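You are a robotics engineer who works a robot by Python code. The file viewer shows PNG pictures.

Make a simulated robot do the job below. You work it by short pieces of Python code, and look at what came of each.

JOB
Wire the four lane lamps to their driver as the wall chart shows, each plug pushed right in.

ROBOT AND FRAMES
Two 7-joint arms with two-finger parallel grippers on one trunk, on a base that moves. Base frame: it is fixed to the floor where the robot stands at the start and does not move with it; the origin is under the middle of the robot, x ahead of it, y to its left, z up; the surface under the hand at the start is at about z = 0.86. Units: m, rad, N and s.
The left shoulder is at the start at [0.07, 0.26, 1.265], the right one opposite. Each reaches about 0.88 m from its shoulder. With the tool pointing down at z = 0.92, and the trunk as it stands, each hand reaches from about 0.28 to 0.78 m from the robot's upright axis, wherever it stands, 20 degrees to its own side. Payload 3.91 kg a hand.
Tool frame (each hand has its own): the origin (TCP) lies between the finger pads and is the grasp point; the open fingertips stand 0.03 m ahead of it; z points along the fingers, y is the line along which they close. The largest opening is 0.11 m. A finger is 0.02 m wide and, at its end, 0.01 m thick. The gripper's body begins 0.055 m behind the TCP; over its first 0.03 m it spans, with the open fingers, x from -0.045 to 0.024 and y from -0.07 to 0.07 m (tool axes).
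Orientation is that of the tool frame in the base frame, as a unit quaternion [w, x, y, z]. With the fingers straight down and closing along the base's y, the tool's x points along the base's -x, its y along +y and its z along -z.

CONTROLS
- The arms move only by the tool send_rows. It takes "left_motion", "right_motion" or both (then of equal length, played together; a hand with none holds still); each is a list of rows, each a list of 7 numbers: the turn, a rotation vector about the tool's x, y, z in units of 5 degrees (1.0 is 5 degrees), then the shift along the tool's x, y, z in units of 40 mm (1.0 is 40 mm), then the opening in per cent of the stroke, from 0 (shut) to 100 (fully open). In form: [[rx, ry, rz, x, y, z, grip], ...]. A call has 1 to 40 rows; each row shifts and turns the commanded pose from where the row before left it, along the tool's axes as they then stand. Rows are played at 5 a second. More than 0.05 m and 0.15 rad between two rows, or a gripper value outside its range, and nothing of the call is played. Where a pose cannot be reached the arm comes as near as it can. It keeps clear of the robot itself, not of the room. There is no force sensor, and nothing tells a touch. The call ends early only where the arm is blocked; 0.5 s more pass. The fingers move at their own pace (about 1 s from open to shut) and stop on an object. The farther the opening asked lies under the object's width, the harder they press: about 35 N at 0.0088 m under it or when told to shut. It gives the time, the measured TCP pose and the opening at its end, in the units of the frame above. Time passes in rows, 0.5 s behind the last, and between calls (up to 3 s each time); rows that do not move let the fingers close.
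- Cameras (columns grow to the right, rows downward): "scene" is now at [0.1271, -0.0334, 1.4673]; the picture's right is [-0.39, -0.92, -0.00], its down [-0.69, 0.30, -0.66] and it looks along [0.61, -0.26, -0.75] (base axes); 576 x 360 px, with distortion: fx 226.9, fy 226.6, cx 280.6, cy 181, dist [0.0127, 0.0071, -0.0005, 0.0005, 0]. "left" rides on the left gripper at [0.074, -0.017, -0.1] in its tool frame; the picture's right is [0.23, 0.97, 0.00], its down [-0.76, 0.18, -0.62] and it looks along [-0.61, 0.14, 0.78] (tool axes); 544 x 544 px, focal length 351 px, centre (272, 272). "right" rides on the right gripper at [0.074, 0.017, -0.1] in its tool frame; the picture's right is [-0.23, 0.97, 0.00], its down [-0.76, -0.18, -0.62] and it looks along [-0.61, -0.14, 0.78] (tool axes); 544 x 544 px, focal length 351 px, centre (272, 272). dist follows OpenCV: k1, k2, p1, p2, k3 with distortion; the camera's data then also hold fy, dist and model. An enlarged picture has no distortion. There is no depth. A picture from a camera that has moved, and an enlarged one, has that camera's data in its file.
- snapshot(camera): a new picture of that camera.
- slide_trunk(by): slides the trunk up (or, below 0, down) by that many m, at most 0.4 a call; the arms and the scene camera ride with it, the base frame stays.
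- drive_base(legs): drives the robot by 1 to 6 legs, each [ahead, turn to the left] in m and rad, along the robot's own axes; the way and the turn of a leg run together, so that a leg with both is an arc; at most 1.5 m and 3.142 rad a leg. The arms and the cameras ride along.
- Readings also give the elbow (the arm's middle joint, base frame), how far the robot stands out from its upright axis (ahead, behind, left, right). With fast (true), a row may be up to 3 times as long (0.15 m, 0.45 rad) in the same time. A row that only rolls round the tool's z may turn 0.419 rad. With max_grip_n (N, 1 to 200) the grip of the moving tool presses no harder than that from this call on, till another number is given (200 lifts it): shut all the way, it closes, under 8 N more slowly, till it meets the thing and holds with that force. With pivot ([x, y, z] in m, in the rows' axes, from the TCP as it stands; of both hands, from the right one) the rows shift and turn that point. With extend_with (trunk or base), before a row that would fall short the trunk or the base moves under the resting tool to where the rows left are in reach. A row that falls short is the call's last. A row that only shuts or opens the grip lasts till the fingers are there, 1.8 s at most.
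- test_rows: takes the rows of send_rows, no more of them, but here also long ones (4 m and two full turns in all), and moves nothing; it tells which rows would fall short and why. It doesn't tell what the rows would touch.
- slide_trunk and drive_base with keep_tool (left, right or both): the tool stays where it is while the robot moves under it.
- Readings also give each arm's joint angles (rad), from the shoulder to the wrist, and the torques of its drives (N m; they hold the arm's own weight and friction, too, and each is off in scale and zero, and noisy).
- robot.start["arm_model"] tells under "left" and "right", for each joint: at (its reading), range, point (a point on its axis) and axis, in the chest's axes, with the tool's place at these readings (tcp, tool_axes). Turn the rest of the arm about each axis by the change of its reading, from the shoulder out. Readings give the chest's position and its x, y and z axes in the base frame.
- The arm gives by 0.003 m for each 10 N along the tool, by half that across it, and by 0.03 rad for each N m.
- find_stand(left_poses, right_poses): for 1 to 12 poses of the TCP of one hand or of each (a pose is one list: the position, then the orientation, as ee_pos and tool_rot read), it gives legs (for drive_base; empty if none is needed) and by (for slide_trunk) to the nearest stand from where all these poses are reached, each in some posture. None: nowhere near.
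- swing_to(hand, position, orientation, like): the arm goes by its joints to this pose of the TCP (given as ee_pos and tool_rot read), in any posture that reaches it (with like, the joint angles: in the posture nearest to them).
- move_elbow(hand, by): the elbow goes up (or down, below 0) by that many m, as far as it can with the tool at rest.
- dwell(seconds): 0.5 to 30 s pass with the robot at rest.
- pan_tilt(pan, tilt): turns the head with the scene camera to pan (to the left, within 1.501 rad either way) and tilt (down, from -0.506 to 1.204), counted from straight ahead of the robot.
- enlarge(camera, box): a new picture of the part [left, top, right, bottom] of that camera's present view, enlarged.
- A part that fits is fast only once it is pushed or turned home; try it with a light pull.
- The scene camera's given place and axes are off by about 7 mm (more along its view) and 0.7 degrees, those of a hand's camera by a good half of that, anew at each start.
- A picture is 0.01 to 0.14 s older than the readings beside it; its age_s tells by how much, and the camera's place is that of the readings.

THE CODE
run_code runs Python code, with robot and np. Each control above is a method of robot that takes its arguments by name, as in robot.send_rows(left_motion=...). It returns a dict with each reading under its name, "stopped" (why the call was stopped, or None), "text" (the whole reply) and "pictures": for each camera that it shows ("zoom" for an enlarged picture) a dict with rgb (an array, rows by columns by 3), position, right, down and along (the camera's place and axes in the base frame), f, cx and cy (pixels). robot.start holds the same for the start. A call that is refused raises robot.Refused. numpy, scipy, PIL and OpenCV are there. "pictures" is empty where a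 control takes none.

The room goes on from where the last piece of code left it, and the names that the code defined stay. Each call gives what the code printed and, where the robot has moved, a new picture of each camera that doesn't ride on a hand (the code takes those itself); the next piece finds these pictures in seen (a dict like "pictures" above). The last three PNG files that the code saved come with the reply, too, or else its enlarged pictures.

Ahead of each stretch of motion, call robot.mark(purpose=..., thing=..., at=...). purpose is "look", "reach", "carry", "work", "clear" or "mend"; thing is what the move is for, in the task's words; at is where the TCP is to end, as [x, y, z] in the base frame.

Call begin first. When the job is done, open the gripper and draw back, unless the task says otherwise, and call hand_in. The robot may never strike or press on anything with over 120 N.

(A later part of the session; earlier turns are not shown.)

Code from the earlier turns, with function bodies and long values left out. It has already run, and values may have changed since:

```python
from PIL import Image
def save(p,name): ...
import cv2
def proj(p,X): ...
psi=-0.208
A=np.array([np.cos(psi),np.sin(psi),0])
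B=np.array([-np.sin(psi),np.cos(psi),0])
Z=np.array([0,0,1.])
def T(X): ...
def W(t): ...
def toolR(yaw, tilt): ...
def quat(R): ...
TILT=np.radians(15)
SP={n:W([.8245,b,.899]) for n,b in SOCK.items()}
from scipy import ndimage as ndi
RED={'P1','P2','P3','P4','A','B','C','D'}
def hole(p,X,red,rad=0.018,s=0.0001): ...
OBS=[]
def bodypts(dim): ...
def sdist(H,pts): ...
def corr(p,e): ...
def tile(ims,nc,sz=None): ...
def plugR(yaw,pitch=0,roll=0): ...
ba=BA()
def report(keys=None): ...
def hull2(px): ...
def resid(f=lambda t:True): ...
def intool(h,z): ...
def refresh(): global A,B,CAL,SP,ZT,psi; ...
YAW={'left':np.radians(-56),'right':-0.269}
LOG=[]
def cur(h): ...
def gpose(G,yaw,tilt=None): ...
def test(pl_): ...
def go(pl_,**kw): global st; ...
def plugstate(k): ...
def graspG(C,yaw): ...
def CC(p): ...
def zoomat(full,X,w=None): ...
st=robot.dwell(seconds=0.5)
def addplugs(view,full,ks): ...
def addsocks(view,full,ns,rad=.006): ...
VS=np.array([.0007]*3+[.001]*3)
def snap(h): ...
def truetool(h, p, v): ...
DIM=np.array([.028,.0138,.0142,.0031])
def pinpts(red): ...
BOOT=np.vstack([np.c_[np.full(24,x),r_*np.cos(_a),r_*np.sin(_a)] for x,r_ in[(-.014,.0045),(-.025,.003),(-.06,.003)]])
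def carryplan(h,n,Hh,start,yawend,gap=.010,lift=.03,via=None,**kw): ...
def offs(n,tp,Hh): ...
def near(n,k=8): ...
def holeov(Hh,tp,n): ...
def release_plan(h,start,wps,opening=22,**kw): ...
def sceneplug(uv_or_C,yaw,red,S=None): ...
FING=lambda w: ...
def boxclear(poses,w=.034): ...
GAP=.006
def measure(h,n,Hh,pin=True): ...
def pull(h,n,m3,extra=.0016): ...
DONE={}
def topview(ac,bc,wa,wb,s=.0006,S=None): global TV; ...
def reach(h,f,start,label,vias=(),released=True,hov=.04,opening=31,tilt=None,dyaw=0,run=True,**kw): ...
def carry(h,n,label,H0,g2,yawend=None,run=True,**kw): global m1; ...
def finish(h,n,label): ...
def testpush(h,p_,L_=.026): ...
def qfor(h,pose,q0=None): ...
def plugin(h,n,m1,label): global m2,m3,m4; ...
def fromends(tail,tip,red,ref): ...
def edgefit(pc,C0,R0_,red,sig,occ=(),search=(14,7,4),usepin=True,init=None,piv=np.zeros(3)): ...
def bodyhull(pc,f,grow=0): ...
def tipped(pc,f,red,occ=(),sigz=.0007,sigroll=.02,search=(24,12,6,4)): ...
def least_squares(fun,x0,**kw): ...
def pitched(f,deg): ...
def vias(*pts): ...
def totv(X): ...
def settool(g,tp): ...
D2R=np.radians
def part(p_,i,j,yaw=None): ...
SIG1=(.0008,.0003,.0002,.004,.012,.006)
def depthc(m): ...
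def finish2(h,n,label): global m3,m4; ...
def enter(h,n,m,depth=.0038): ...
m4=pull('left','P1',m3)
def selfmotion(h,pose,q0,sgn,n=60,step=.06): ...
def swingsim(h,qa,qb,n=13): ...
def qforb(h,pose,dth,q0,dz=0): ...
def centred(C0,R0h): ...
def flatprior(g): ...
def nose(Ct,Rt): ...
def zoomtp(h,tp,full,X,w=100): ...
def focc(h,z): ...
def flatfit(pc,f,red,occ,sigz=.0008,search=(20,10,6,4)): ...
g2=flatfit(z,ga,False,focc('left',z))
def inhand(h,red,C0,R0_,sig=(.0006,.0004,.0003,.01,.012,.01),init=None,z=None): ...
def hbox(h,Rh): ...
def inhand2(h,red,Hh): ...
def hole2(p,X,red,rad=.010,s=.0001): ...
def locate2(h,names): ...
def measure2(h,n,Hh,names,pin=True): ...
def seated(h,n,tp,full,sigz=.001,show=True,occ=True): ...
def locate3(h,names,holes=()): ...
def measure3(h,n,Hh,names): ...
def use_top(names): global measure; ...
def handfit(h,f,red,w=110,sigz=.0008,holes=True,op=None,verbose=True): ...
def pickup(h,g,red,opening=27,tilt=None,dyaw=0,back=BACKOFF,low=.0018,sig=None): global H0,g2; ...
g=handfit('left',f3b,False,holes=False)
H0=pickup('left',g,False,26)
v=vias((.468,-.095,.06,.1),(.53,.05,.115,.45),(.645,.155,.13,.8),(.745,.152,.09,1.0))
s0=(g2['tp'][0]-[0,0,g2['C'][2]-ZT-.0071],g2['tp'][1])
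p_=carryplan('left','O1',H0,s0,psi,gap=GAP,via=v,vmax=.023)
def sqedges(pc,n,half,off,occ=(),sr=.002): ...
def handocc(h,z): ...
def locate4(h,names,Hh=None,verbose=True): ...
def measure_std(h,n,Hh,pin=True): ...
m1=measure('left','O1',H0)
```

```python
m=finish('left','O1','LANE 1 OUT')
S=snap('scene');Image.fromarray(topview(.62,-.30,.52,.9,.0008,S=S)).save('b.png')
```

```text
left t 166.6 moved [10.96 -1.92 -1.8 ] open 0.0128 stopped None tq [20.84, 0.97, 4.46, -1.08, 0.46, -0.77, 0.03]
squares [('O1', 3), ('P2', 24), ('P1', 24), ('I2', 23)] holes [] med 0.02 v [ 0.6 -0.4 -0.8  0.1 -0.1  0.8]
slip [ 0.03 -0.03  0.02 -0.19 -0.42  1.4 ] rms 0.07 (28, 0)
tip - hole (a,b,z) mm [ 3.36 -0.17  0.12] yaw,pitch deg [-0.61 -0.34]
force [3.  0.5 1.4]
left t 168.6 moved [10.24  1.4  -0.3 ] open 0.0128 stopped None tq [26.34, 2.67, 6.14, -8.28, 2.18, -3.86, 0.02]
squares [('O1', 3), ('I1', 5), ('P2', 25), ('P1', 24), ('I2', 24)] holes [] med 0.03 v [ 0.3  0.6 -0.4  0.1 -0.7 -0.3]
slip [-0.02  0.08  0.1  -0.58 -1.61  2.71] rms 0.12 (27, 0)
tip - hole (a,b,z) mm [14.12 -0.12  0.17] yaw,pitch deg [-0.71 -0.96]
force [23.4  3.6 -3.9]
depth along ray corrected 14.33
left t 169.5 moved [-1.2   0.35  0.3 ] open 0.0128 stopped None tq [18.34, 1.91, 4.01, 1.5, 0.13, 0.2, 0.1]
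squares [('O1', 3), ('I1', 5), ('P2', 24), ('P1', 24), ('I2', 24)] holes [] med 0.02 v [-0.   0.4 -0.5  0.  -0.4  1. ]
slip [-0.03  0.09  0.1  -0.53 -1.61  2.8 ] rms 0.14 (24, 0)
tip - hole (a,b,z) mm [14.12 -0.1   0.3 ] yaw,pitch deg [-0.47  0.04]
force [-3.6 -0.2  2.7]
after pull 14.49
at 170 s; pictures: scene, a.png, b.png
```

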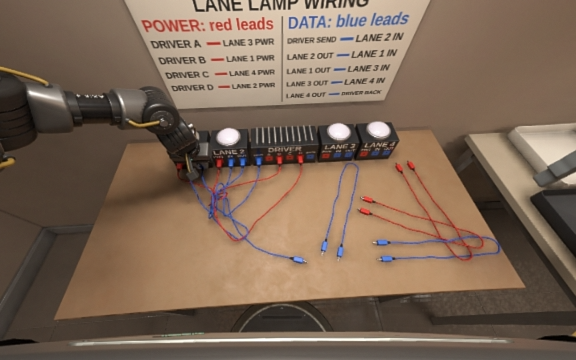

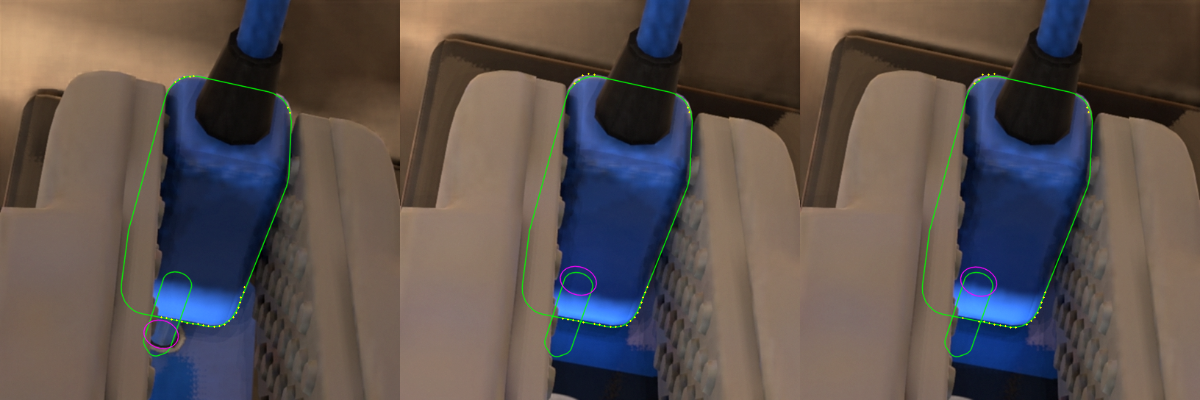

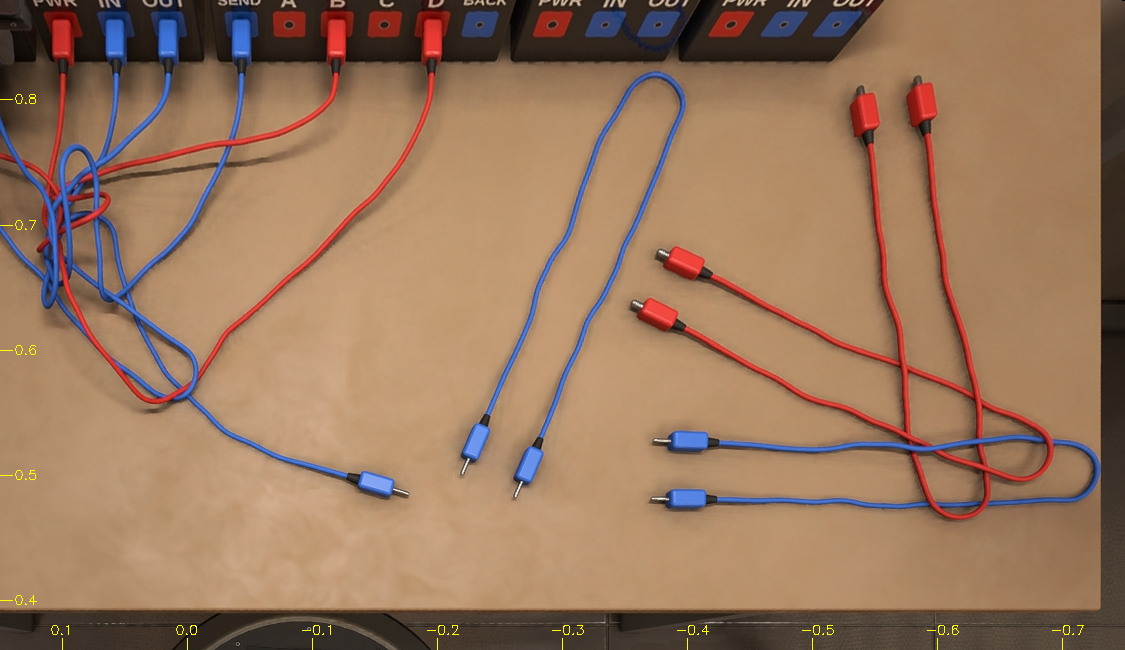

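```python
FP={}
for k,uv,yw_,red in[('R3a',(864,112),8,True),('R3b',(922,104),10,True),('R4a',(683,263),64,True),('R4b',(657,314),64,True),('B5a',(690,441),90,False),('B5b',(687,498),90,False),('B4a',(476,441),157,False),('B4b',(529,464),157,False),('B3a',(377,485),-104,False)]:
    print(k,end=' ');FP[k]=sceneplug(TV(*uv),psi+D2R(yw_),red,S)
f=FP['R3a'];print(boxclear([gpose(graspG(f['C'],f['yaw']),f['yaw'],D2R(t)) for t in(15,20,25)]))
QR=np.array([1.4,.75,-1.8,1.3,-1,-.1,1.7])
Gh=graspG(f['C'],f['yaw'])-toolR(f['yaw'],TILT)[:,2]*.07-A*.02
qb=qfor('right',gpose(Gh,f['yaw']),QR);print(qb);swingsim('right',np.array(st['right_joint angles']),qb[0])
f=FP['B3a']
for t in(18,22,26): print(t,qfor('right',gpose(graspG(f['C'],f['yaw']),f['yaw']+np.pi,-D2R(t)),np.array([1.7,.3,-2.2,1.8,-1.2,0,1.8])),qfor('right',gpose(SP['I3']-A*.01,psi+np.pi,-D2R(t)),np.array([1.4,.5,-1.8,1.4,-1.1,-.3,-.8])))
```

```text
R3a plug [ 785.8 -539.5  868.5] h 7.1 yaw 9.2 pitch,roll [ 0.8 -0.1] rms 0.27 (127, 52) coarse rms 0.22
R3b plug [ 793.8 -585.   868.4] h 7.1 yaw 9.1 pitch,roll [0.9 0.1] rms 0.29 (129, 51) coarse rms 0.24
R4a plug [ 667.6 -395.8  868.3] h 7.0 yaw 65.2 pitch,roll [-0.2  0.1] rms 0.57 (131, 63) coarse rms 0.26
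R4b plug [ 626.5 -374.9  868.3] h 7.0 yaw 63.6 pitch,roll [-0.  -0.1] rms 0.55 (130, 65) coarse rms 0.26
B5a plug [ 526.  -399.   868.5] h 7.1 yaw 88.7 pitch,roll [-0.7  0.9] rms 0.64 (128, 82) coarse rms 0.29
B5b plug [ 480.2 -397.5  868.4] h 7.0 yaw 88.7 pitch,roll [-1.8  0.6] rms 0.64 (127, 82) coarse rms 0.29
B4a plug [ 525.4 -230.3  868.3] h 7.0 yaw 158.2 pitch,roll [-0.6 -0.2] rms 0.76 (121, 86) coarse rms 0.33
B4b plug [ 507.  -272.4  868.3] h 6.9 yaw 157.0 pitch,roll [-1.   0.3] rms 0.68 (122, 86) coarse rms 0.29
B3a plug [ 491.9 -150.5  868.3] h 7.0 yaw -105.9 pitch,roll [0.5 0.4] rms 0.53 (122, 80) coarse rms 0.47
[29.1 37.1 41.2]
(array([ 1.29,  0.96, -1.56,  1.53, -1.09, -0.23,  1.86]), np.float64(0.0), np.float64(0.38))
tip | tool z | camera | elbow
[[ 0.512 -0.59   0.336 -0.001 -0.    -1.     0.438 -0.586  0.466  0.289 -0.675  0.681]
 [ 0.517 -0.614  0.319  0.071  0.054 -0.996  0.434 -0.611  0.444  0.265 -0.694  0.65 ]
 [ 0.523 -0.633  0.295  0.133  0.102 -0.986  0.433 -0.631  0.415  0.249 -0.709  0.615]
 [ 0.531 -0.645  0.267  0.183  0.145 -0.972  0.436 -0.645  0.382  0.241 -0.72   0.577]
 [ 0.542 -0.649  0.234  0.219  0.182 -0.959  0.444 -0.651  0.347  0.242 -0.728  0.54 ]
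 [ 0.558 -0.646  0.201  0.242  0.213 -0.947  0.457 -0.651  0.311  0.251 -0.732  0.503]
 [ 0.577 -0.636  0.168  0.252  0.237 -0.938  0.475 -0.645  0.276  0.269 -0.732  0.471]
 [ 0.6   -0.62   0.137  0.253  0.25  -0.935  0.497 -0.633  0.245  0.294 -0.728  0.443]
 [ 0.625 -0.602  0.111  0.247  0.248 -0.937  0.522 -0.618  0.219  0.324 -0.721  0.422]
 [ 0.653 -0.582  0.091  0.238  0.23  -0.944  0.55  -0.601  0.198  0.359 -0.71   0.408]
 [ 0.682 -0.564  0.077  0.233  0.19  -0.954  0.58  -0.584  0.184  0.396 -0.695  0.402]
 [ 0.713 -0.55   0.071  0.237  0.128 -0.963  0.611 -0.569  0.178  0.433 -0.678  0.405]
 [ 0.747 -0.541  0.073  0.255  0.042 -0.966  0.643 -0.558  0.18   0.469 -0.657  0.416]]
[385.9 377.5 366.2 348.3 325.6 298.5 267.8 235.1 202.2 170.6 140.3 110.2  77.8]
18 (array([ 1.38, -0.27, -2.15,  1.78, -1.33, -0.08,  2.31]), np.float64(0.0), np.float64(0.13)) (array([ 1.3 ,  0.42, -1.66,  1.33, -1.09, -0.42, -0.8 ]), np.float64(0.0), np.float64(0.38))
22 (array([ 1.38, -0.32, -2.18,  1.71, -1.35, -0.01,  2.29]), np.float64(0.0), np.float64(0.08)) (array([ 1.25,  0.46, -1.6 ,  1.4 , -1.06, -0.53, -0.82]), np.float64(0.0), np.float64(0.41))
26 (array([ 1.37, -0.37, -2.2 ,  1.64, -1.38,  0.07,  2.26]), np.float64(0.0), np.float64(0.03)) (array([ 1.2 ,  0.49, -1.55,  1.46, -1.02, -0.64, -0.86]), np.float64(0.0), np.float64(0.44))
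at 170 s; pictures: 800_zoom.png, 801_zoom.png, 802_zoom.png
```

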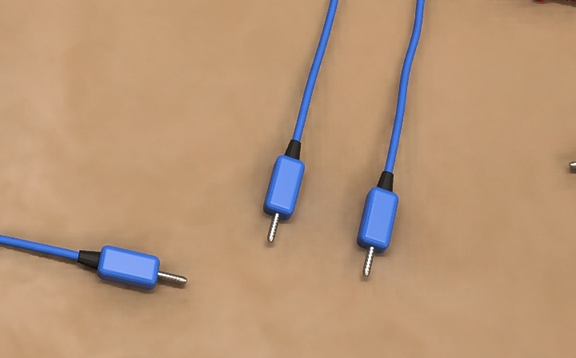

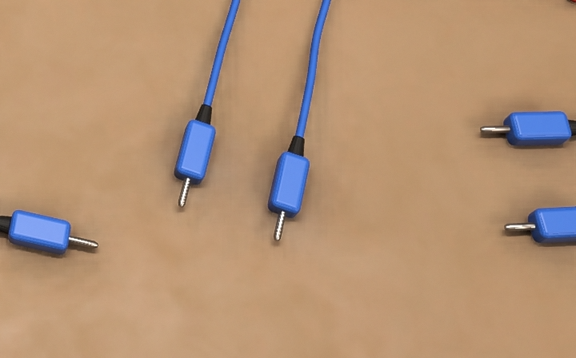

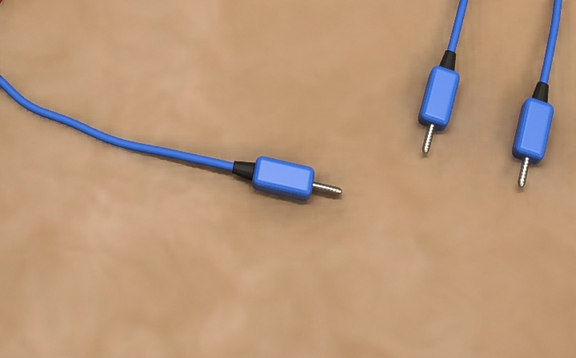

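```python
Gp=W([.60,.30,ZT+.17])
p_=release_plan('left',m4['start'],[(W([.76,.16,ZT+.11]),psi-.05,TILT,30),(Gp,psi-.5,D2R(8),60)]);test(p_);print(boxclear(p_['poses'],.026).min())
robot.mark(purpose='clear',thing='blue plug in LANE 1 OUT',at=p_['poses'][-1][0].tolist())
go(p_)
f=FP['R3a'];Gs=graspG(f['C'],f['yaw'])-toolR(f['yaw'],TILT)[:,2]*.095-A*.025;ps=gpose(Gs,f['yaw']);qb=qfor('right',ps,QR)[0]
robot.mark(purpose='reach',thing='red lead, plug for LANE 4 PWR',at=gpose(graspG(f['C'],f['yaw']),f['yaw'])[0].tolist())
st=robot.swing_to(hand='right',position=ps[0].tolist(),orientation=quat(ps[1]),like=qb.tolist());YAW['right']=f['yaw'];LOG.append(('right',ps[0],ps[1],None))
print(st['stopped'],st['right_joint angles'],T(cur('right')[0]-ps[0])*1e3)
R4v=snap('right');save(R4v,'r.png')
```

```text
14 rows; every row is in reach
10.1
left t 173.2 err mm [-2.45 -1.54  0.61] mrad [1.5 0.3 1.1] open 0.0657 q [1.874, 1.265, -2.054, 2.313, -1.251, -0.136, 2.135]
None [1.311, 1.005, -1.522, 1.614, -1.154, -0.236, 1.902] [0.9879 0.6397 0.47  ]
at 177 s; pictures: scene, r.png
```

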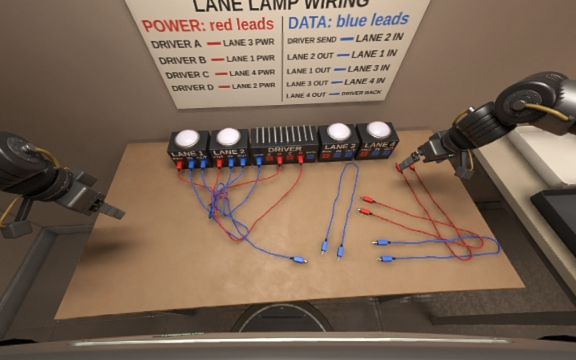

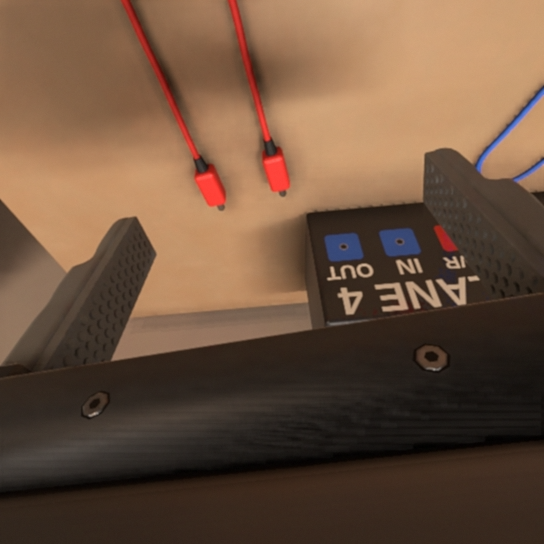

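```python
addplugs('R4v',R4v,['R3a','R3b']);addsocks('R4v',R4v,['O4','I4'])
fr=['right','vR0','vR2','vR4v','R3a','R3b','R4a','R4b','B5a','B5b']
ba.solve(6,free=fr);report(['right','vR0','vR2','vR4v']);resid(lambda t:t[0] in('R4v','right'));CAL['right']=ba.x['right'].copy()
tp=truetool('right',R4v,ba.x['vR4v']);C,yw=plugstate('R3a');f=dict(C=C,yaw=yw,R=plugR(yw));print(T(C),np.degrees(yw-psi))
p_=reach('right',f,tp,'red lead, plug for LANE 4 PWR',released=False,opening=28,hov=.035,acc=.006)
R5v=snap('right');addplugs('R5v',R5v,['R3a','R3b']);addsocks('R5v',R5v,['O4','I4','P4'])
fr.append('vR5v');ba.solve(5,free=fr);report(['right','vR0','vR2','vR4v','vR5v']);resid(lambda t:t[0] in('R5v','right'));CAL['right']=ba.x['right'].copy()
g=handfit('right',f,True)
Image.fromarray(tile([g['full']['rgb'],g['im']],2,(544,544))).save('a.png')
```

```text
R4v {'O4': ([-1.1, -0.3], 28), 'I4': ([-1.1, -0.3], 29)}
right [-2.06  2.56  9.12 -6.92  1.57  0.15] +- [0.26 0.24 0.26 1.23 1.24 0.86]
vR0 [-0.96 -0.51 -0.01  0.01 -0.79  0.14] +- [0.43 0.43 0.35 0.87 0.84 0.83]
vR2 [ 0.2   0.25 -0.43 -0.17  0.77  0.15] +- [0.42 0.5  0.34 0.87 0.84 0.73]
vR4v [-0.91 -0.01  0.22  0.04 -0.41 -0.63] +- [0.27 0.28 0.31 0.94 0.9  0.75]
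{('right', 'f-11'): 0.5, ('right', 'f-1-1'): 1.1, ('right', 'f11'): 0.2, ('right', 'f1-1'): 0.4, ('R4v', 'R3a'): 2.7, ('R4v', 'R3b'): 0.9, ('R4v', 'O4'): 0.3, ('R4v', 'I4'): 0.1}
[ 0.7854 -0.5402  0.8684] 10.135945559374173
7 rows; every row is in reach
box clearance 50.3
right t 178.2 err mm [-0.95 -0.74 -0.33] mrad [-0.4  3.2  2. ] open 0.031 q [1.243, 0.869, -1.576, 1.342, -1.016, -0.197, 1.747]
R5v {'I4': ([0.5, 0.9], 28), 'P4': ([0.6, 0.9], 48)}
right [-2.07  2.66  8.97 -6.71  1.66 -0.4 ] +- [0.23 0.24 0.25 1.2  1.05 0.73]
vR0 [-0.92 -0.52  0.1  -0.   -0.91  0.35] +- [0.41 0.42 0.34 0.87 0.82 0.82]
vR2 [ 0.18  0.28 -0.26 -0.15  0.74  0.59] +- [0.41 0.49 0.32 0.86 0.8  0.67]
vR4v [-0.91 -0.09  0.38  0.01 -0.45  0.  ] +- [0.26 0.28 0.29 0.94 0.88 0.69]
vR5v [ 0.17  0.81 -0.98 -0.17  0.24 -1.33] +- [0.2  0.22 0.27 0.96 0.83 0.64]
{('right', 'f-11'): 0.6, ('right', 'f-1-1'): 1.3, ('right', 'f11'): 0.1, ('right', 'f1-1'): 0.4, ('R5v', 'R3a'): 4.0, ('R5v', 'R3b'): 6.4, ('R5v', 'I4'): 0.7, ('R5v', 'P4'): 0.2}
holes ['P4', 'I4'] res 0.2 v [ 0.3  0.6 -0.8 -0.2  0.3  0.2]
plug [ 784.8 -540.   868.8] h 7.5 yaw 9.8 pitch,roll [0.2 0.6] rms 0.07 (117, 32) coarse rms 0.37
in tool [-3.1  0.4 63.6] nose 16.1
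at 178 s; pictures: scene, a.png
```

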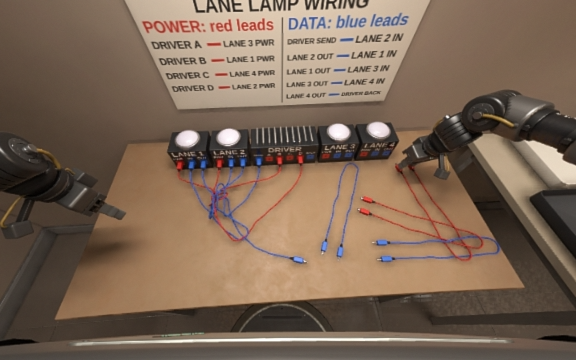

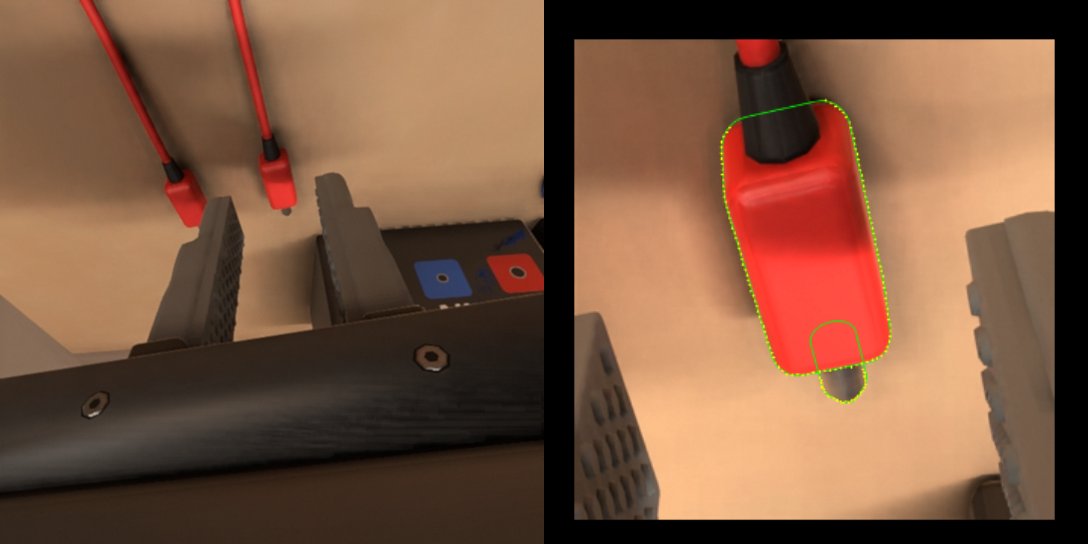

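```python
def hbox(h,Rh):
    pc=corr(intool(h,dict(f=350.9,cx=272.,cy=272.)),CAL[h])
    u,v=proj(pc,[-.006,0,.029] if Rh[0,0]<0 else [.009,0,.033]);w=100 if Rh[0,0]<0 else 110
    u0=int(u-w/2);v0=int(v-w/2);return [u0,v0,u0+w,v0+w]
print(hbox('left',-np.eye(3)),hbox('right',-np.eye(3)),hbox('left',np.eye(3)),hbox('right',np.eye(3)))
H0=pickup('right',g,True,28)
Image.fromarray(tile([g2['full']['rgb'],H0['im']],2)).save('a.png')
```

```text
[218, 186, 318, 286] [230, 172, 330, 272] [220, 147, 330, 257] [217, 129, 327, 239]
box clearance 30.2
right t 179.9 err mm [ 0.16  0.56 -2.79] mrad [ 0.1  3.1 -3.9] open 0.031 q [1.187, 0.81, -1.585, 1.225, -0.946, -0.183, 1.688]
holes [] res None v [0. 0. 0. 0. 0. 0.]
plug [ 783.7 -539.9  868.4] h 7.1 yaw 9.5 pitch,roll [0.2 0.3] rms 0.1 (112, 24) coarse rms 0.68
in tool [-1.6 -0.  26.5] nose 5.0
corner over table 0.7
right t 180.7 moved [ 0.31 -0.03 -0.1 ] open 0.0127 stopped None tq [20.81, 4.46, 7.45, 1.77, 0.7, -0.14, -0.03]
in hand: C [-2.34  0.19 26.97] tip [-25.02   0.14  33.13] d [ 0.83  0.19 -0.27  0.66  7.07 -2.39] sd [0.29 0.08 0.28 5.83 5.26 4.14] rms 0.07 (27, 21)
at 181 s; pictures: scene, a.png
```

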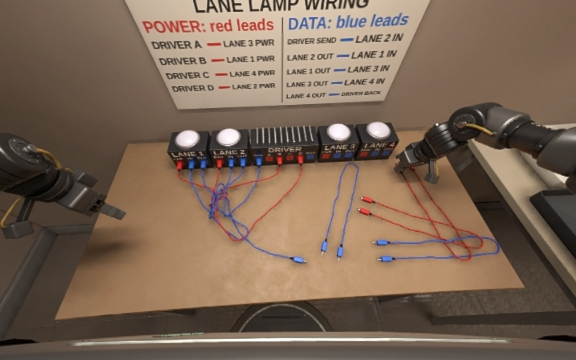

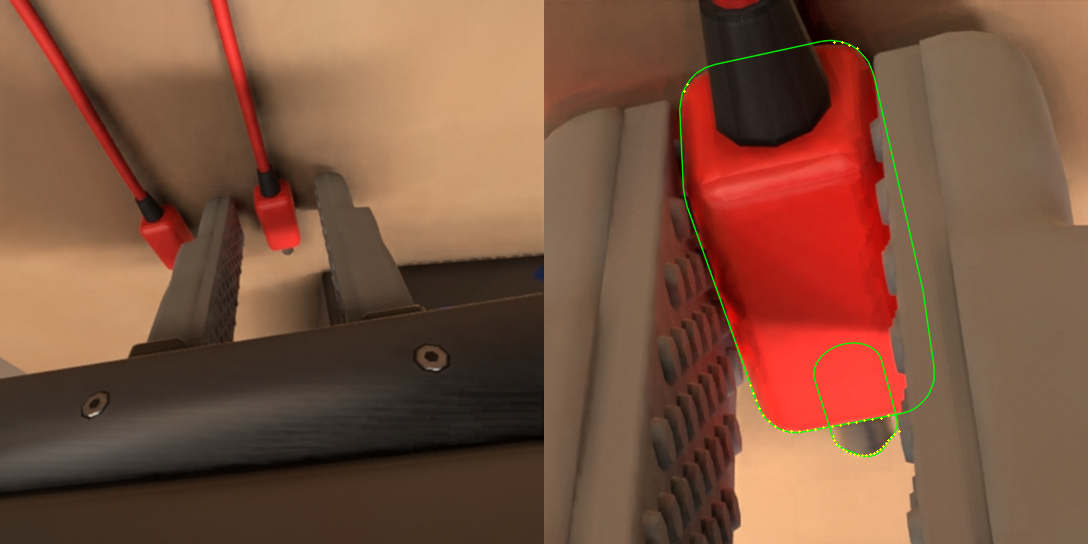

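```python
def carry2(h,n,label,pts,yawend=None,vmax=.023,view=None):
    global m1,p_
    s0=(g2['tp'][0]-[0,0,(g2['C'][2]-ZT-.0071) if abs(g2['C'][2]-ZT-.0071)<.0012 else 0],g2['tp'][1])
    p_=carryplan(h,n,H0,s0,psi if yawend is None else yawend,gap=GAP,via=vias(*pts),vmax=vmax);c=boxclear(p_['poses'],.014).min();print(len(p_['rows']),'rows, box clearance',c)
    if not testpush(h,p_) or c<2: return False
    robot.mark(purpose='carry',thing=('red' if n in RED else 'blue')+' plug to '+label,at=p_['poses'][-1][0].tolist())
    go(p_);print(st[h+'_joint torques'])
    m1=measure(h,n,H0);Image.fromarray(tile([m1['full']['rgb'],m1['im']],2)).save('a.png')
    Image.fromarray(topview(*(view or (.62,-.36,.52,.8,.0008)))).save('b.png');return True
carry2('right','P4','LANE 4 PWR',[(.774,-.515,.043,.3),(.778,-.445,.046,.9)])
```

```text
12 rows, box clearance 20.0
with push: every row is in reach
right t 183.5 err mm [-0.85 -1.14 -0.13] mrad [ 1.5  0.9 -3.3] open 0.0127 q [1.23, 0.627, -1.527, 1.375, -1.136, -0.396, 2.162]
[22.36, 1.55, 7.96, 2.07, 0.73, -0.32, -0.12]
squares [('P4', 3), ('O3', 36), ('O4', 36), ('I3', 29)] holes ['O3', 'O4', 'I3'] med 0.02 v [-0.3  1.1 -0.4  0.8  0.1  1.6]
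in hand: C [-2.65  0.23 27.09] tip [-25.3    0.18  33.32] d [ 0.32  0.04 -0.04  0.37  3.04  0.24] sd [0.19 0.08 0.18 3.97 5.38 4.11] rms 0.1 (19, 22)
tip - hole (a,b,z) mm [-6.37 -0.62  0.8 ] yaw,pitch deg [ 0.02 -0.24]
at 184 s; pictures: scene, a.png, b.png
```

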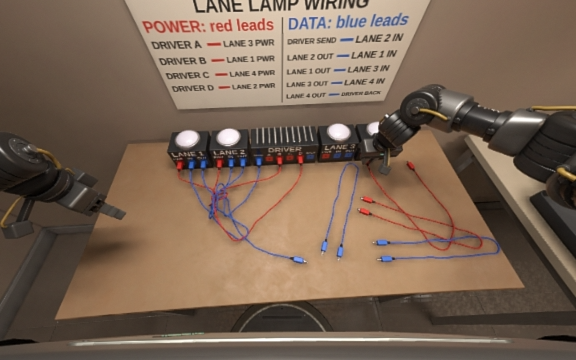

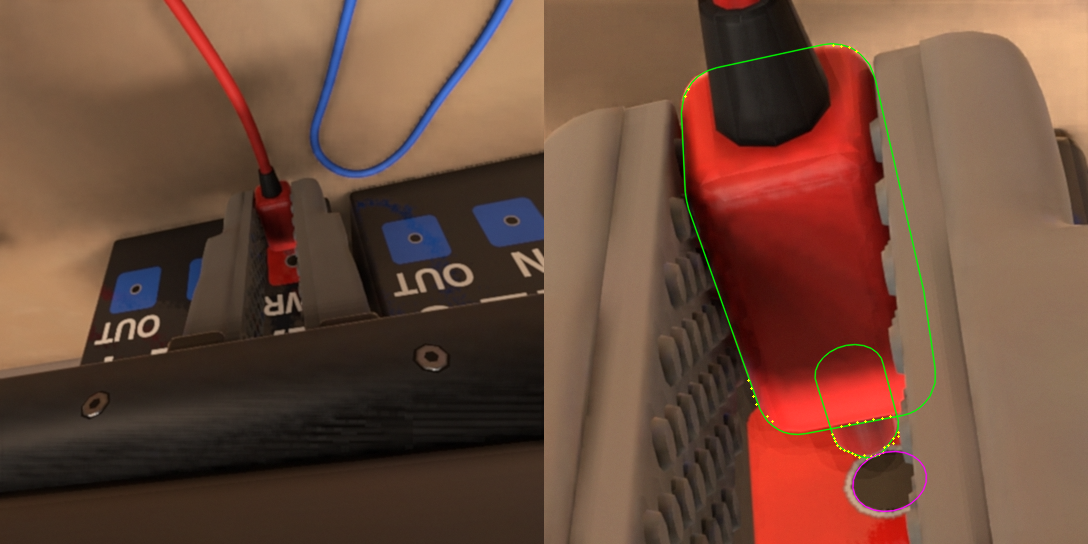

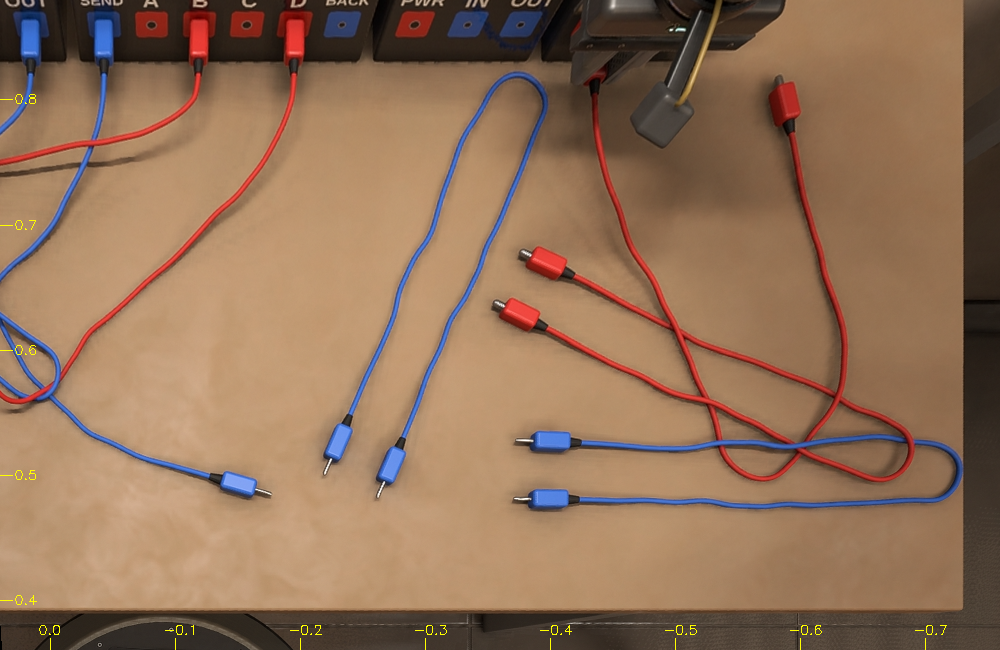

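```python
m=finish('right','P4','LANE 4 PWR')
S=snap('scene');Image.fromarray(topview(.62,-.36,.52,.8,.0008,S=S)).save('b.png')
f=sceneplug(FP['R4a']['C'],FP['R4a']['yaw'],True,S)
```

```text
right t 185.0 moved [7.7  1.77 1.  ] open 0.0127 stopped None tq [24.78, 1.81, 8.85, 0.95, 1.52, -0.83, -0.08]
squares [('P4', 4), ('I4', 3), ('O3', 36), ('O4', 36), ('I3', 25)] holes ['O4', 'I3'] med 0.03 v [-0.3  0.4  0.   0.6 -0.6  1. ]
slip [ 0.06  0.06 -0.08 -0.1   0.99  0.42] rms 0.07 (22, 0)
tip - hole (a,b,z) mm [2.39 0.19 0.49] yaw,pitch deg [ 0.06 -0.51]
force [ 4.6 -1.1  0.4]
right t 186.9 moved [ 8.26  0.15 -0.2 ] open 0.0127 stopped None tq [31.07, 1.39, 11.43, -0.77, 4.6, -2.26, -0.09]
squares [('P4', 3), ('I4', 11), ('O3', 36), ('O4', 36), ('I3', 23)] holes ['O4', 'I3'] med 0.03 v [-0.6  1.1 -0.2  0.4 -0.6  1.8]
slip [ 0.16  0.01 -0.02 -0.41  0.3   0.9 ] rms 0.12 (17, 0)
tip - hole (a,b,z) mm [9.46 0.16 0.46] yaw,pitch deg [ 0.15 -1.13]
force [19.  -1.9  0.1]
depth along ray corrected 9.96
right t 188.1 moved [-2.25 -0.49 -1.5 ] open 0.0127 stopped None tq [21.08, 0.87, 7.54, 3.37, 0.34, 0.42, -0.14]
squares [('P4', 3), ('I4', 11), ('O3', 36), ('O4', 36), ('I3', 23)] holes ['O4', 'I3'] med 0.04 v [-0.2  1.2 -0.2  0.4 -0.2  0.8]
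slip [ 0.08 -0.02 -0.01 -0.27  0.01  0.26] rms 0.11 (18, 0)
tip - hole (a,b,z) mm [9.38 0.11 0.57] yaw,pitch deg [-0.24  0.  ]
force [-3.9  2.   0.7]
after pull 10.03
plug [ 667.4 -395.9  868.4] h 7.0 yaw 65.0 pitch,roll [0.1 0.1] rms 0.54 (131, 62) coarse rms 0.27
at 188 s; pictures: scene, a.png, b.png
```

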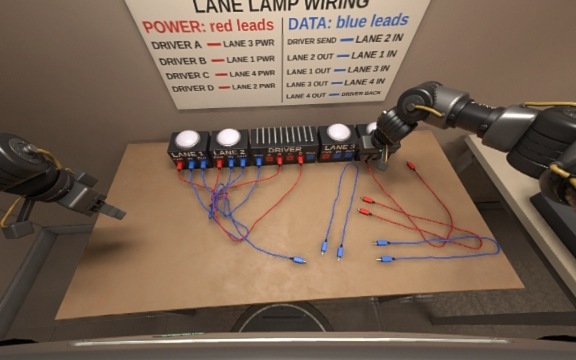

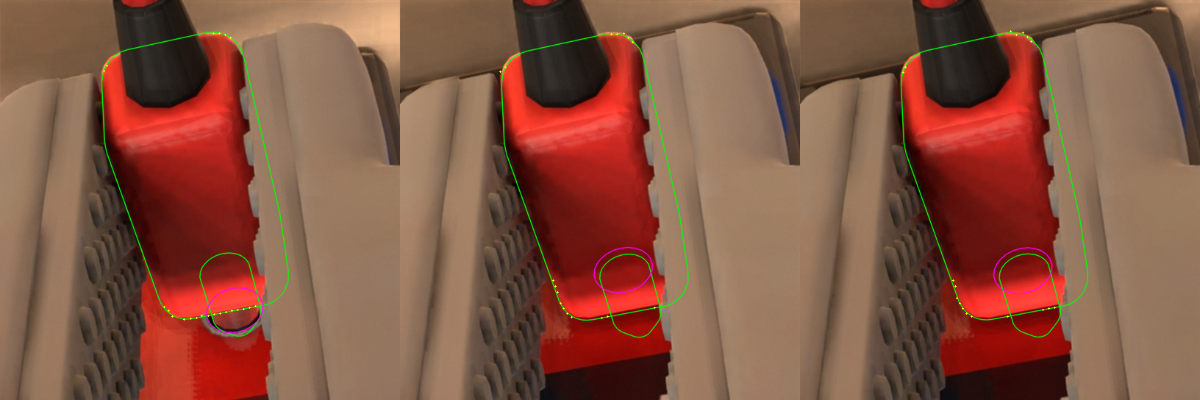

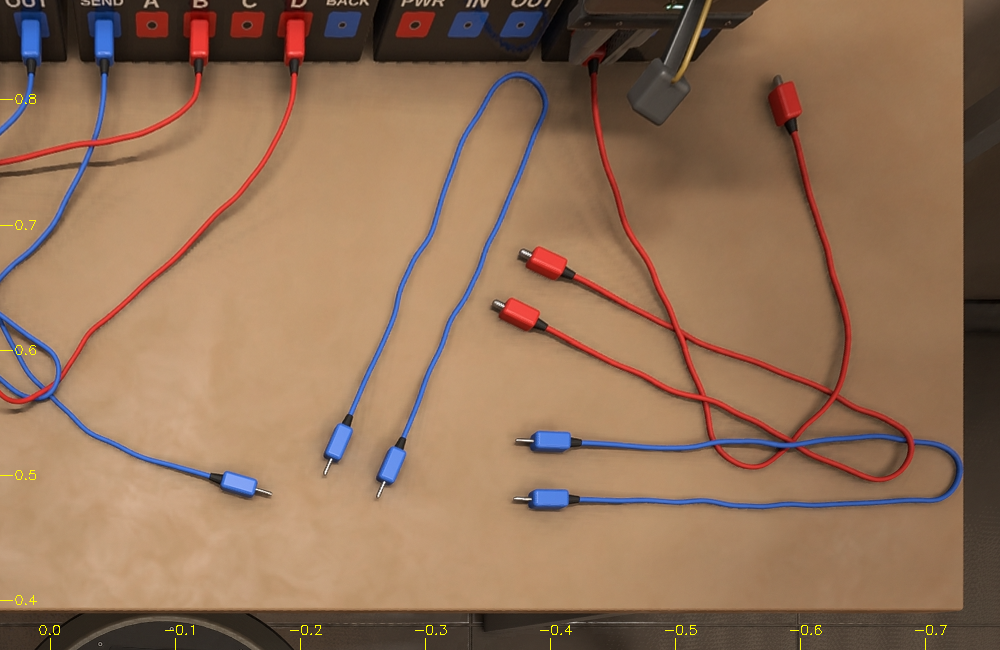

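```python
def take(h,f,red,label,vs,opening=28,**kw):
    global g,H0
    p_=reach(h,f,m4['start'],label,vias=vs,opening=opening,**kw)
    if np.linalg.norm(cur(h)[0]-p_['poses'][-1][0])>.008: print('not at hover');return None
    g=handfit(h,f,red)
    if g['rms']>.2 or np.linalg.norm(g['C']-f['C'])>.005: print('CHECK PLUG');Image.fromarray(tile([g['full']['rgb'],g['im']],2,(544,544))).save('a.png');return None
    H0=pickup(h,g,red,opening,tilt=kw.get('tilt'),dyaw=kw.get('dyaw',0))
    Image.fromarray(tile([g['full']['rgb'],g2['full']['rgb'],H0['im'] if H0 else g2['im']],3,(480,480))).save('a.png');return H0
take('right',f,True,'red lead, plug for LANE 3 PWR',[(.755,-.415,.085,.25),(.68,-.405,.072,.85)]);
```

```text
15 rows; every row is in reach
box clearance 9.5
right t 191.8 err mm [ 0.68 -2.02 -2.48] mrad [-3.5 -1.9 -0. ] open 0.0309 q [1.225, 0.906, -1.627, 1.819, -1.044, -0.192, 1.199]
holes [] res None v [0. 0. 0. 0. 0. 0.]
plug [ 667.4 -397.7  867.9] h 6.5 yaw 65.0 pitch,roll [0.3 0.2] rms 0.06 (116, 32) coarse rms 0.41
in tool [-1.9 -0.2 66.5] nose 15.9
box clearance 92.4
right t 193.3 err mm [-0.93  0.66  0.77] mrad [-3.4 -2.   1.3] open 0.0309 q [1.155, 0.857, -1.639, 1.731, -0.976, -0.22, 1.141]
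holes [] res None v [0. 0. 0. 0. 0. 0.]
plug [ 666.3 -396.6  867.7] h 6.4 yaw 65.0 pitch,roll [0.1 0.3] rms 0.06 (111, 23) coarse rms 0.52
in tool [-2.8  0.3 28.5] nose 6.7
corner over table 2.3
right t 193.8 moved [ 0.1   0.02 -0.1 ] open 0.0128 stopped None tq [17.28, 3.45, 7.7, 2.78, 0.67, -0.09, -0.07]
in hand: C [-3.23  0.22 28.66] tip [-25.91   0.2   34.82] d [ 0.41  0.22 -0.03  0.44  0.02 -0.84] sd [0.28 0.07 0.27 5.73 5.19 3.51] rms 0.05 (31, 21)
at 194 s; pictures: scene, a.png
```

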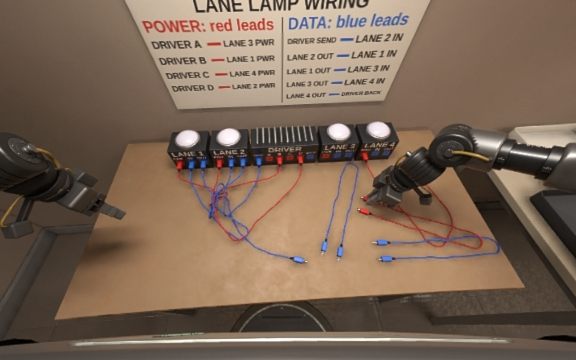

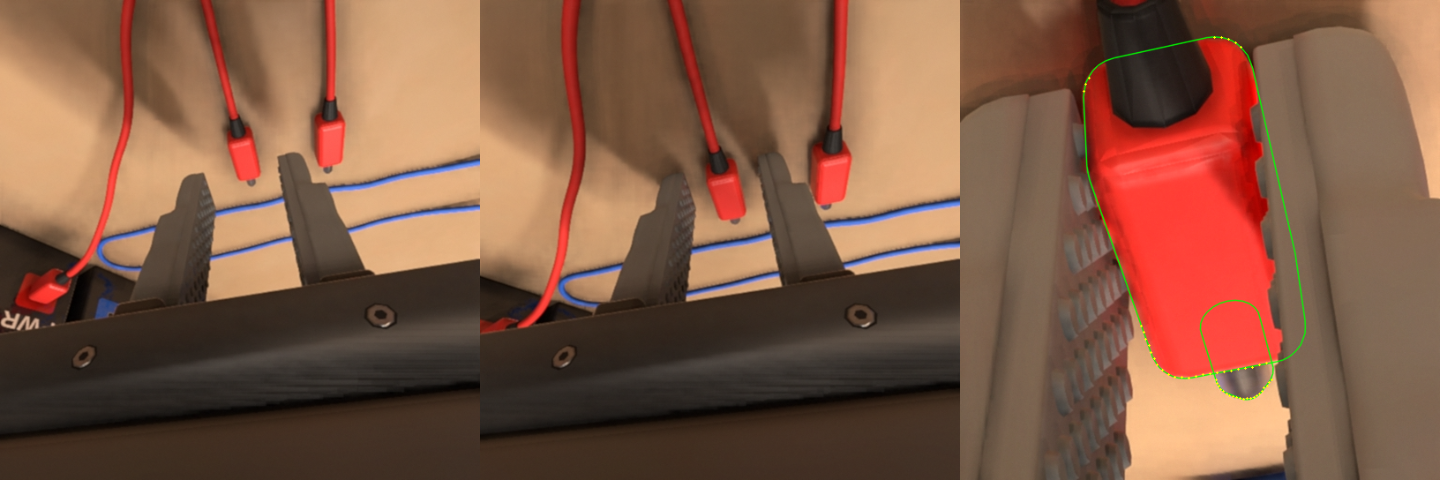

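```python
carry2('right','P3','LANE 3 PWR',[(.685,-.378,.046,.2),(.75,-.305,.054,.85)],vmax=.021)
```

```text
16 rows, box clearance 21.4
with push: every row is in reach
right t 197.4 err mm [ 1.81  1.23 -0.24] mrad [ 1.9 -1.7  0.9] open 0.0128 q [1.248, 0.354, -1.543, 1.353, -1.239, -0.483, 2.423]
[22.9, 0.08, 7.73, 2.98, 0.52, -0.36, -0.03]
squares [('P3', 4), ('BACK', 36), ('O3', 36), ('D', 24), ('P4', 24)] holes ['BACK', 'O3'] med 0.03 v [-1.2  0.7 -0.4  0.5  0.8  1.6]
in hand: C [-3.29  0.29 28.71] tip [-25.96   0.37  34.9 ] d [ 0.07  0.07 -0.03 -0.17  1.86  4.46] sd [0.19 0.07 0.18 3.96 5.3  3.66] rms 0.1 (23, 20)
tip - hole (a,b,z) mm [-4.65  1.1   0.48] yaw,pitch deg [0.18 0.  ]
at 198 s; pictures: scene, a.png, b.png
```

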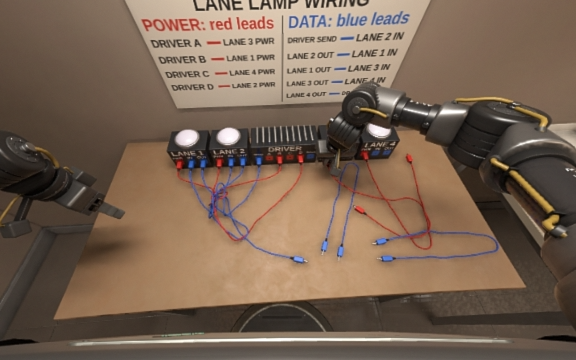

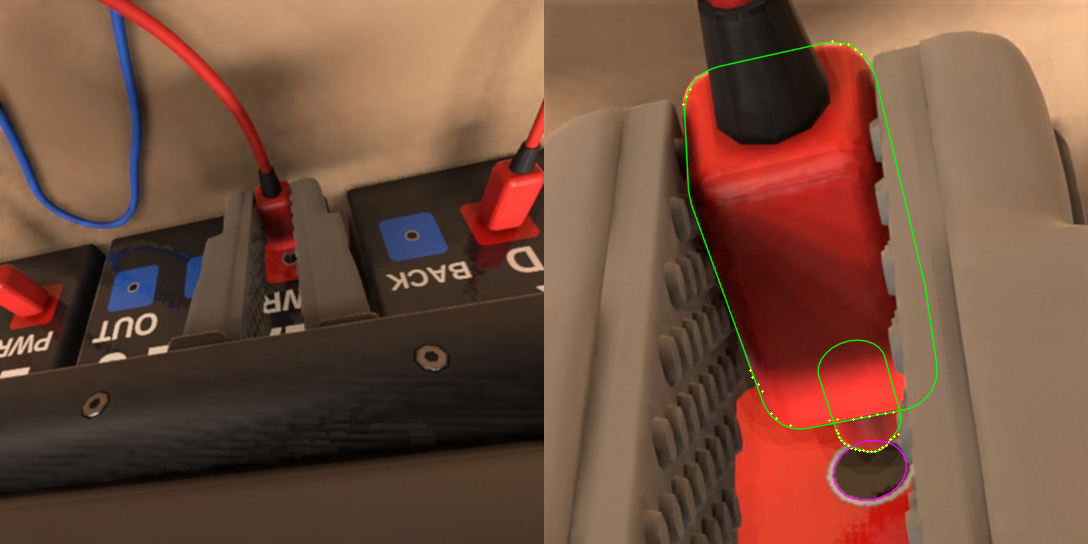

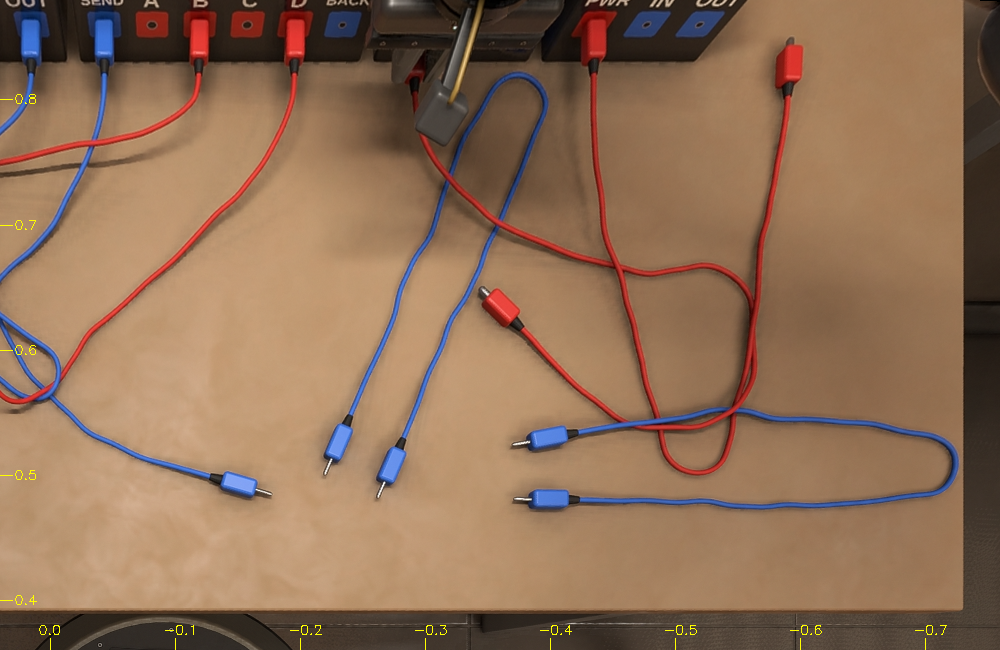

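```python
m=finish('right','P3','LANE 3 PWR')
S=snap('scene');Image.fromarray(topview(.68,-.47,.42,.42,.0005,S=S)).save('b.png')
```

```text
right t 198.8 moved [ 5.5  -1.78 -0.6 ] open 0.0128 stopped None tq [26.81, 1.36, 8.51, 0.8, 0.92, -1.25, -0.02]
squares [('P3', 4), ('BACK', 36), ('O3', 36), ('D', 22), ('P4', 22)] holes ['BACK', 'O3'] med 0.02 v [ 0.1  1.1 -0.5 -0.  -0.4  2.4]
slip [ 0.15  0.11 -0.05 -1.01  0.75  2.67] rms 0.11 (30, 0)
tip - hole (a,b,z) mm [2.22 0.11 0.22] yaw,pitch deg [ 0.61 -0.49]
force [ 5.5 -2.6  1.9]
right t 200.6 moved [7.55 0.1  1.1 ] open 0.0128 stopped None tq [31.22, 1.81, 10.15, -1.32, 3.34, -2.85, -0.06]
squares [('P3', 3), ('I3', 10), ('BACK', 36), ('O3', 36), ('D', 18), ('P4', 18)] holes ['BACK', 'O3'] med 0.03 v [-0.6  0.7 -0.2  1.2  1.2  1.1]
slip [ 0.16 -0.05  0.03 -0.15 -0.23  0.46] rms 0.13 (22, 0)
tip - hole (a,b,z) mm [9.64 0.03 0.19] yaw,pitch deg [ 0.55 -1.04]
force [19.1 -2.  -0.5]
depth along ray corrected 9.85
right t 201.6 moved [-0.92  0.   -1.1 ] open 0.0128 stopped None tq [22.24, 1.15, 7.12, 2.4, -0.44, -0.08, 0.04]
squares [('P3', 3), ('I3', 11), ('BACK', 36), ('O3', 36), ('D', 19), ('P4', 19)] holes ['BACK', 'O3'] med 0.04 v [-0.1  1.2 -0.3  1.6  1.1  0.8]
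slip [ 0.16 -0.07  0.03 -0.42 -0.35  0.79] rms 0.12 (23, 0)
tip - hole (a,b,z) mm [9.67 0.03 0.3 ] yaw,pitch deg [0.34 0.11]
force [-3.1 -2.3  0.9]
after pull 10.01
at 202 s; pictures: scene, a.png, b.png
```

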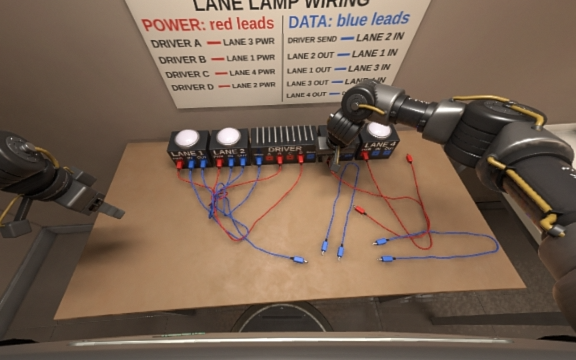

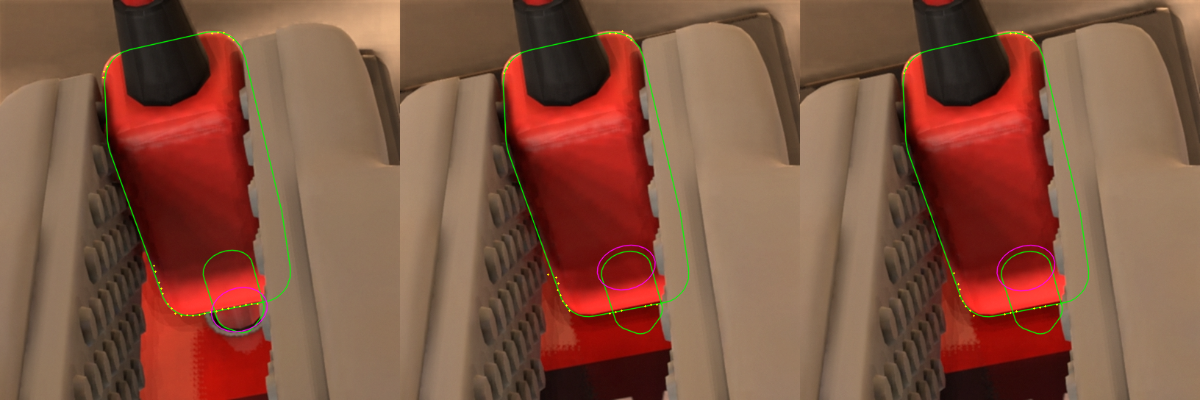

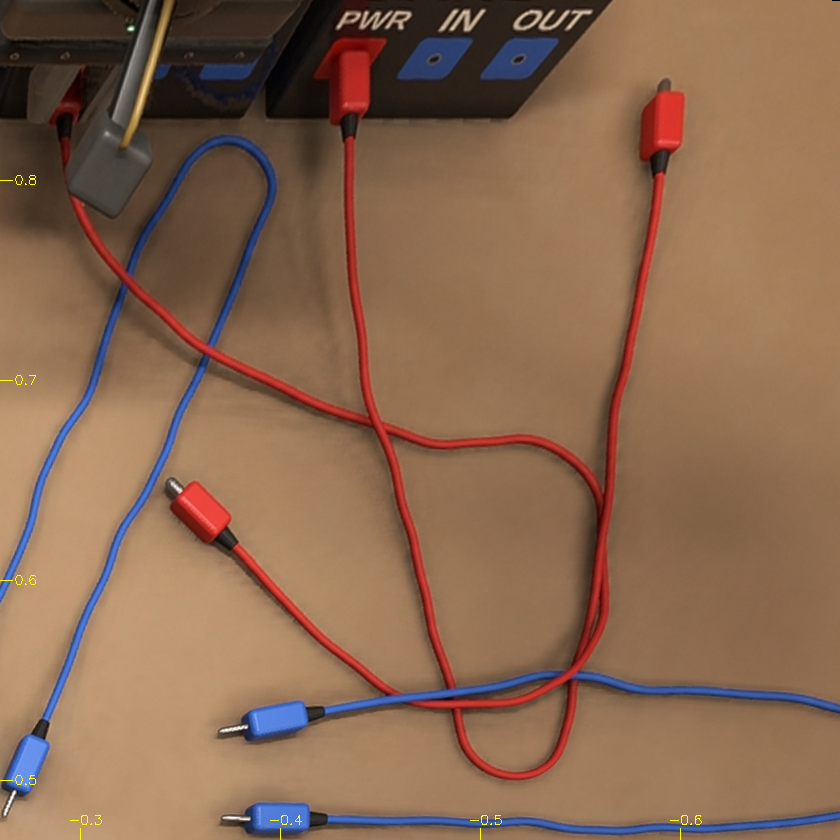

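```python
f=sceneplug(TV(200,512),psi+D2R(44),True,S)
take('right',f,True,'red lead, plug for DRIVER A',[(.75,-.305,.085,.25),(.65,-.36,.072,.88)],opening=24);
```

```text
plug [ 632.2 -359.1  868.4] h 7.0 yaw 45.3 pitch,roll [ 0.6 -0.2] rms 0.5 (130, 58) coarse rms 0.24
13 rows; every row is in reach
box clearance 10.4
right t 204.9 err mm [-1.44  1.08  1.33] mrad [6.6 2.  3.9] open 0.0269 q [1.216, 0.873, -1.672, 2.066, -1.068, -0.449, 1.778]
holes [] res None v [0. 0. 0. 0. 0. 0.]
plug [ 630.3 -359.7  868.9] h 7.5 yaw 45.2 pitch,roll [0.  0.2] rms 0.05 (118, 33) coarse rms 0.35
in tool [-1.6  0.1 69.1] nose 15.9
box clearance 137.8
right t 206.5 err mm [ 0.26 -1.32 -0.84] mrad [6.  2.  1.6] open 0.0269 q [1.147, 0.831, -1.707, 1.953, -0.96, -0.476, 1.676]
holes [] res None v [0. 0. 0. 0. 0. 0.]
plug [ 630.1 -360.7  868.8] h 7.4 yaw 45.1 pitch,roll [0.3 0.1] rms 0.06 (113, 24) coarse rms 0.45
in tool [-2.4  0.4 27.1] nose 5.9
corner over table 1.1
right t 207.3 moved [ 0.22 -0.06  0.  ] open 0.0128 stopped None tq [17.23, 2.63, 7.19, 3.63, 0.69, -0.21, -0.05]
in hand: C [-3.4   0.25 27.26] tip [-26.12   0.23  33.29] d [ 1.01  0.25  0.07 -0.45 -1.71 -0.92] sd [0.29 0.08 0.28 5.8  5.2  3.99] rms 0.05 (29, 21)
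at 207 s; pictures: scene, a.png
```

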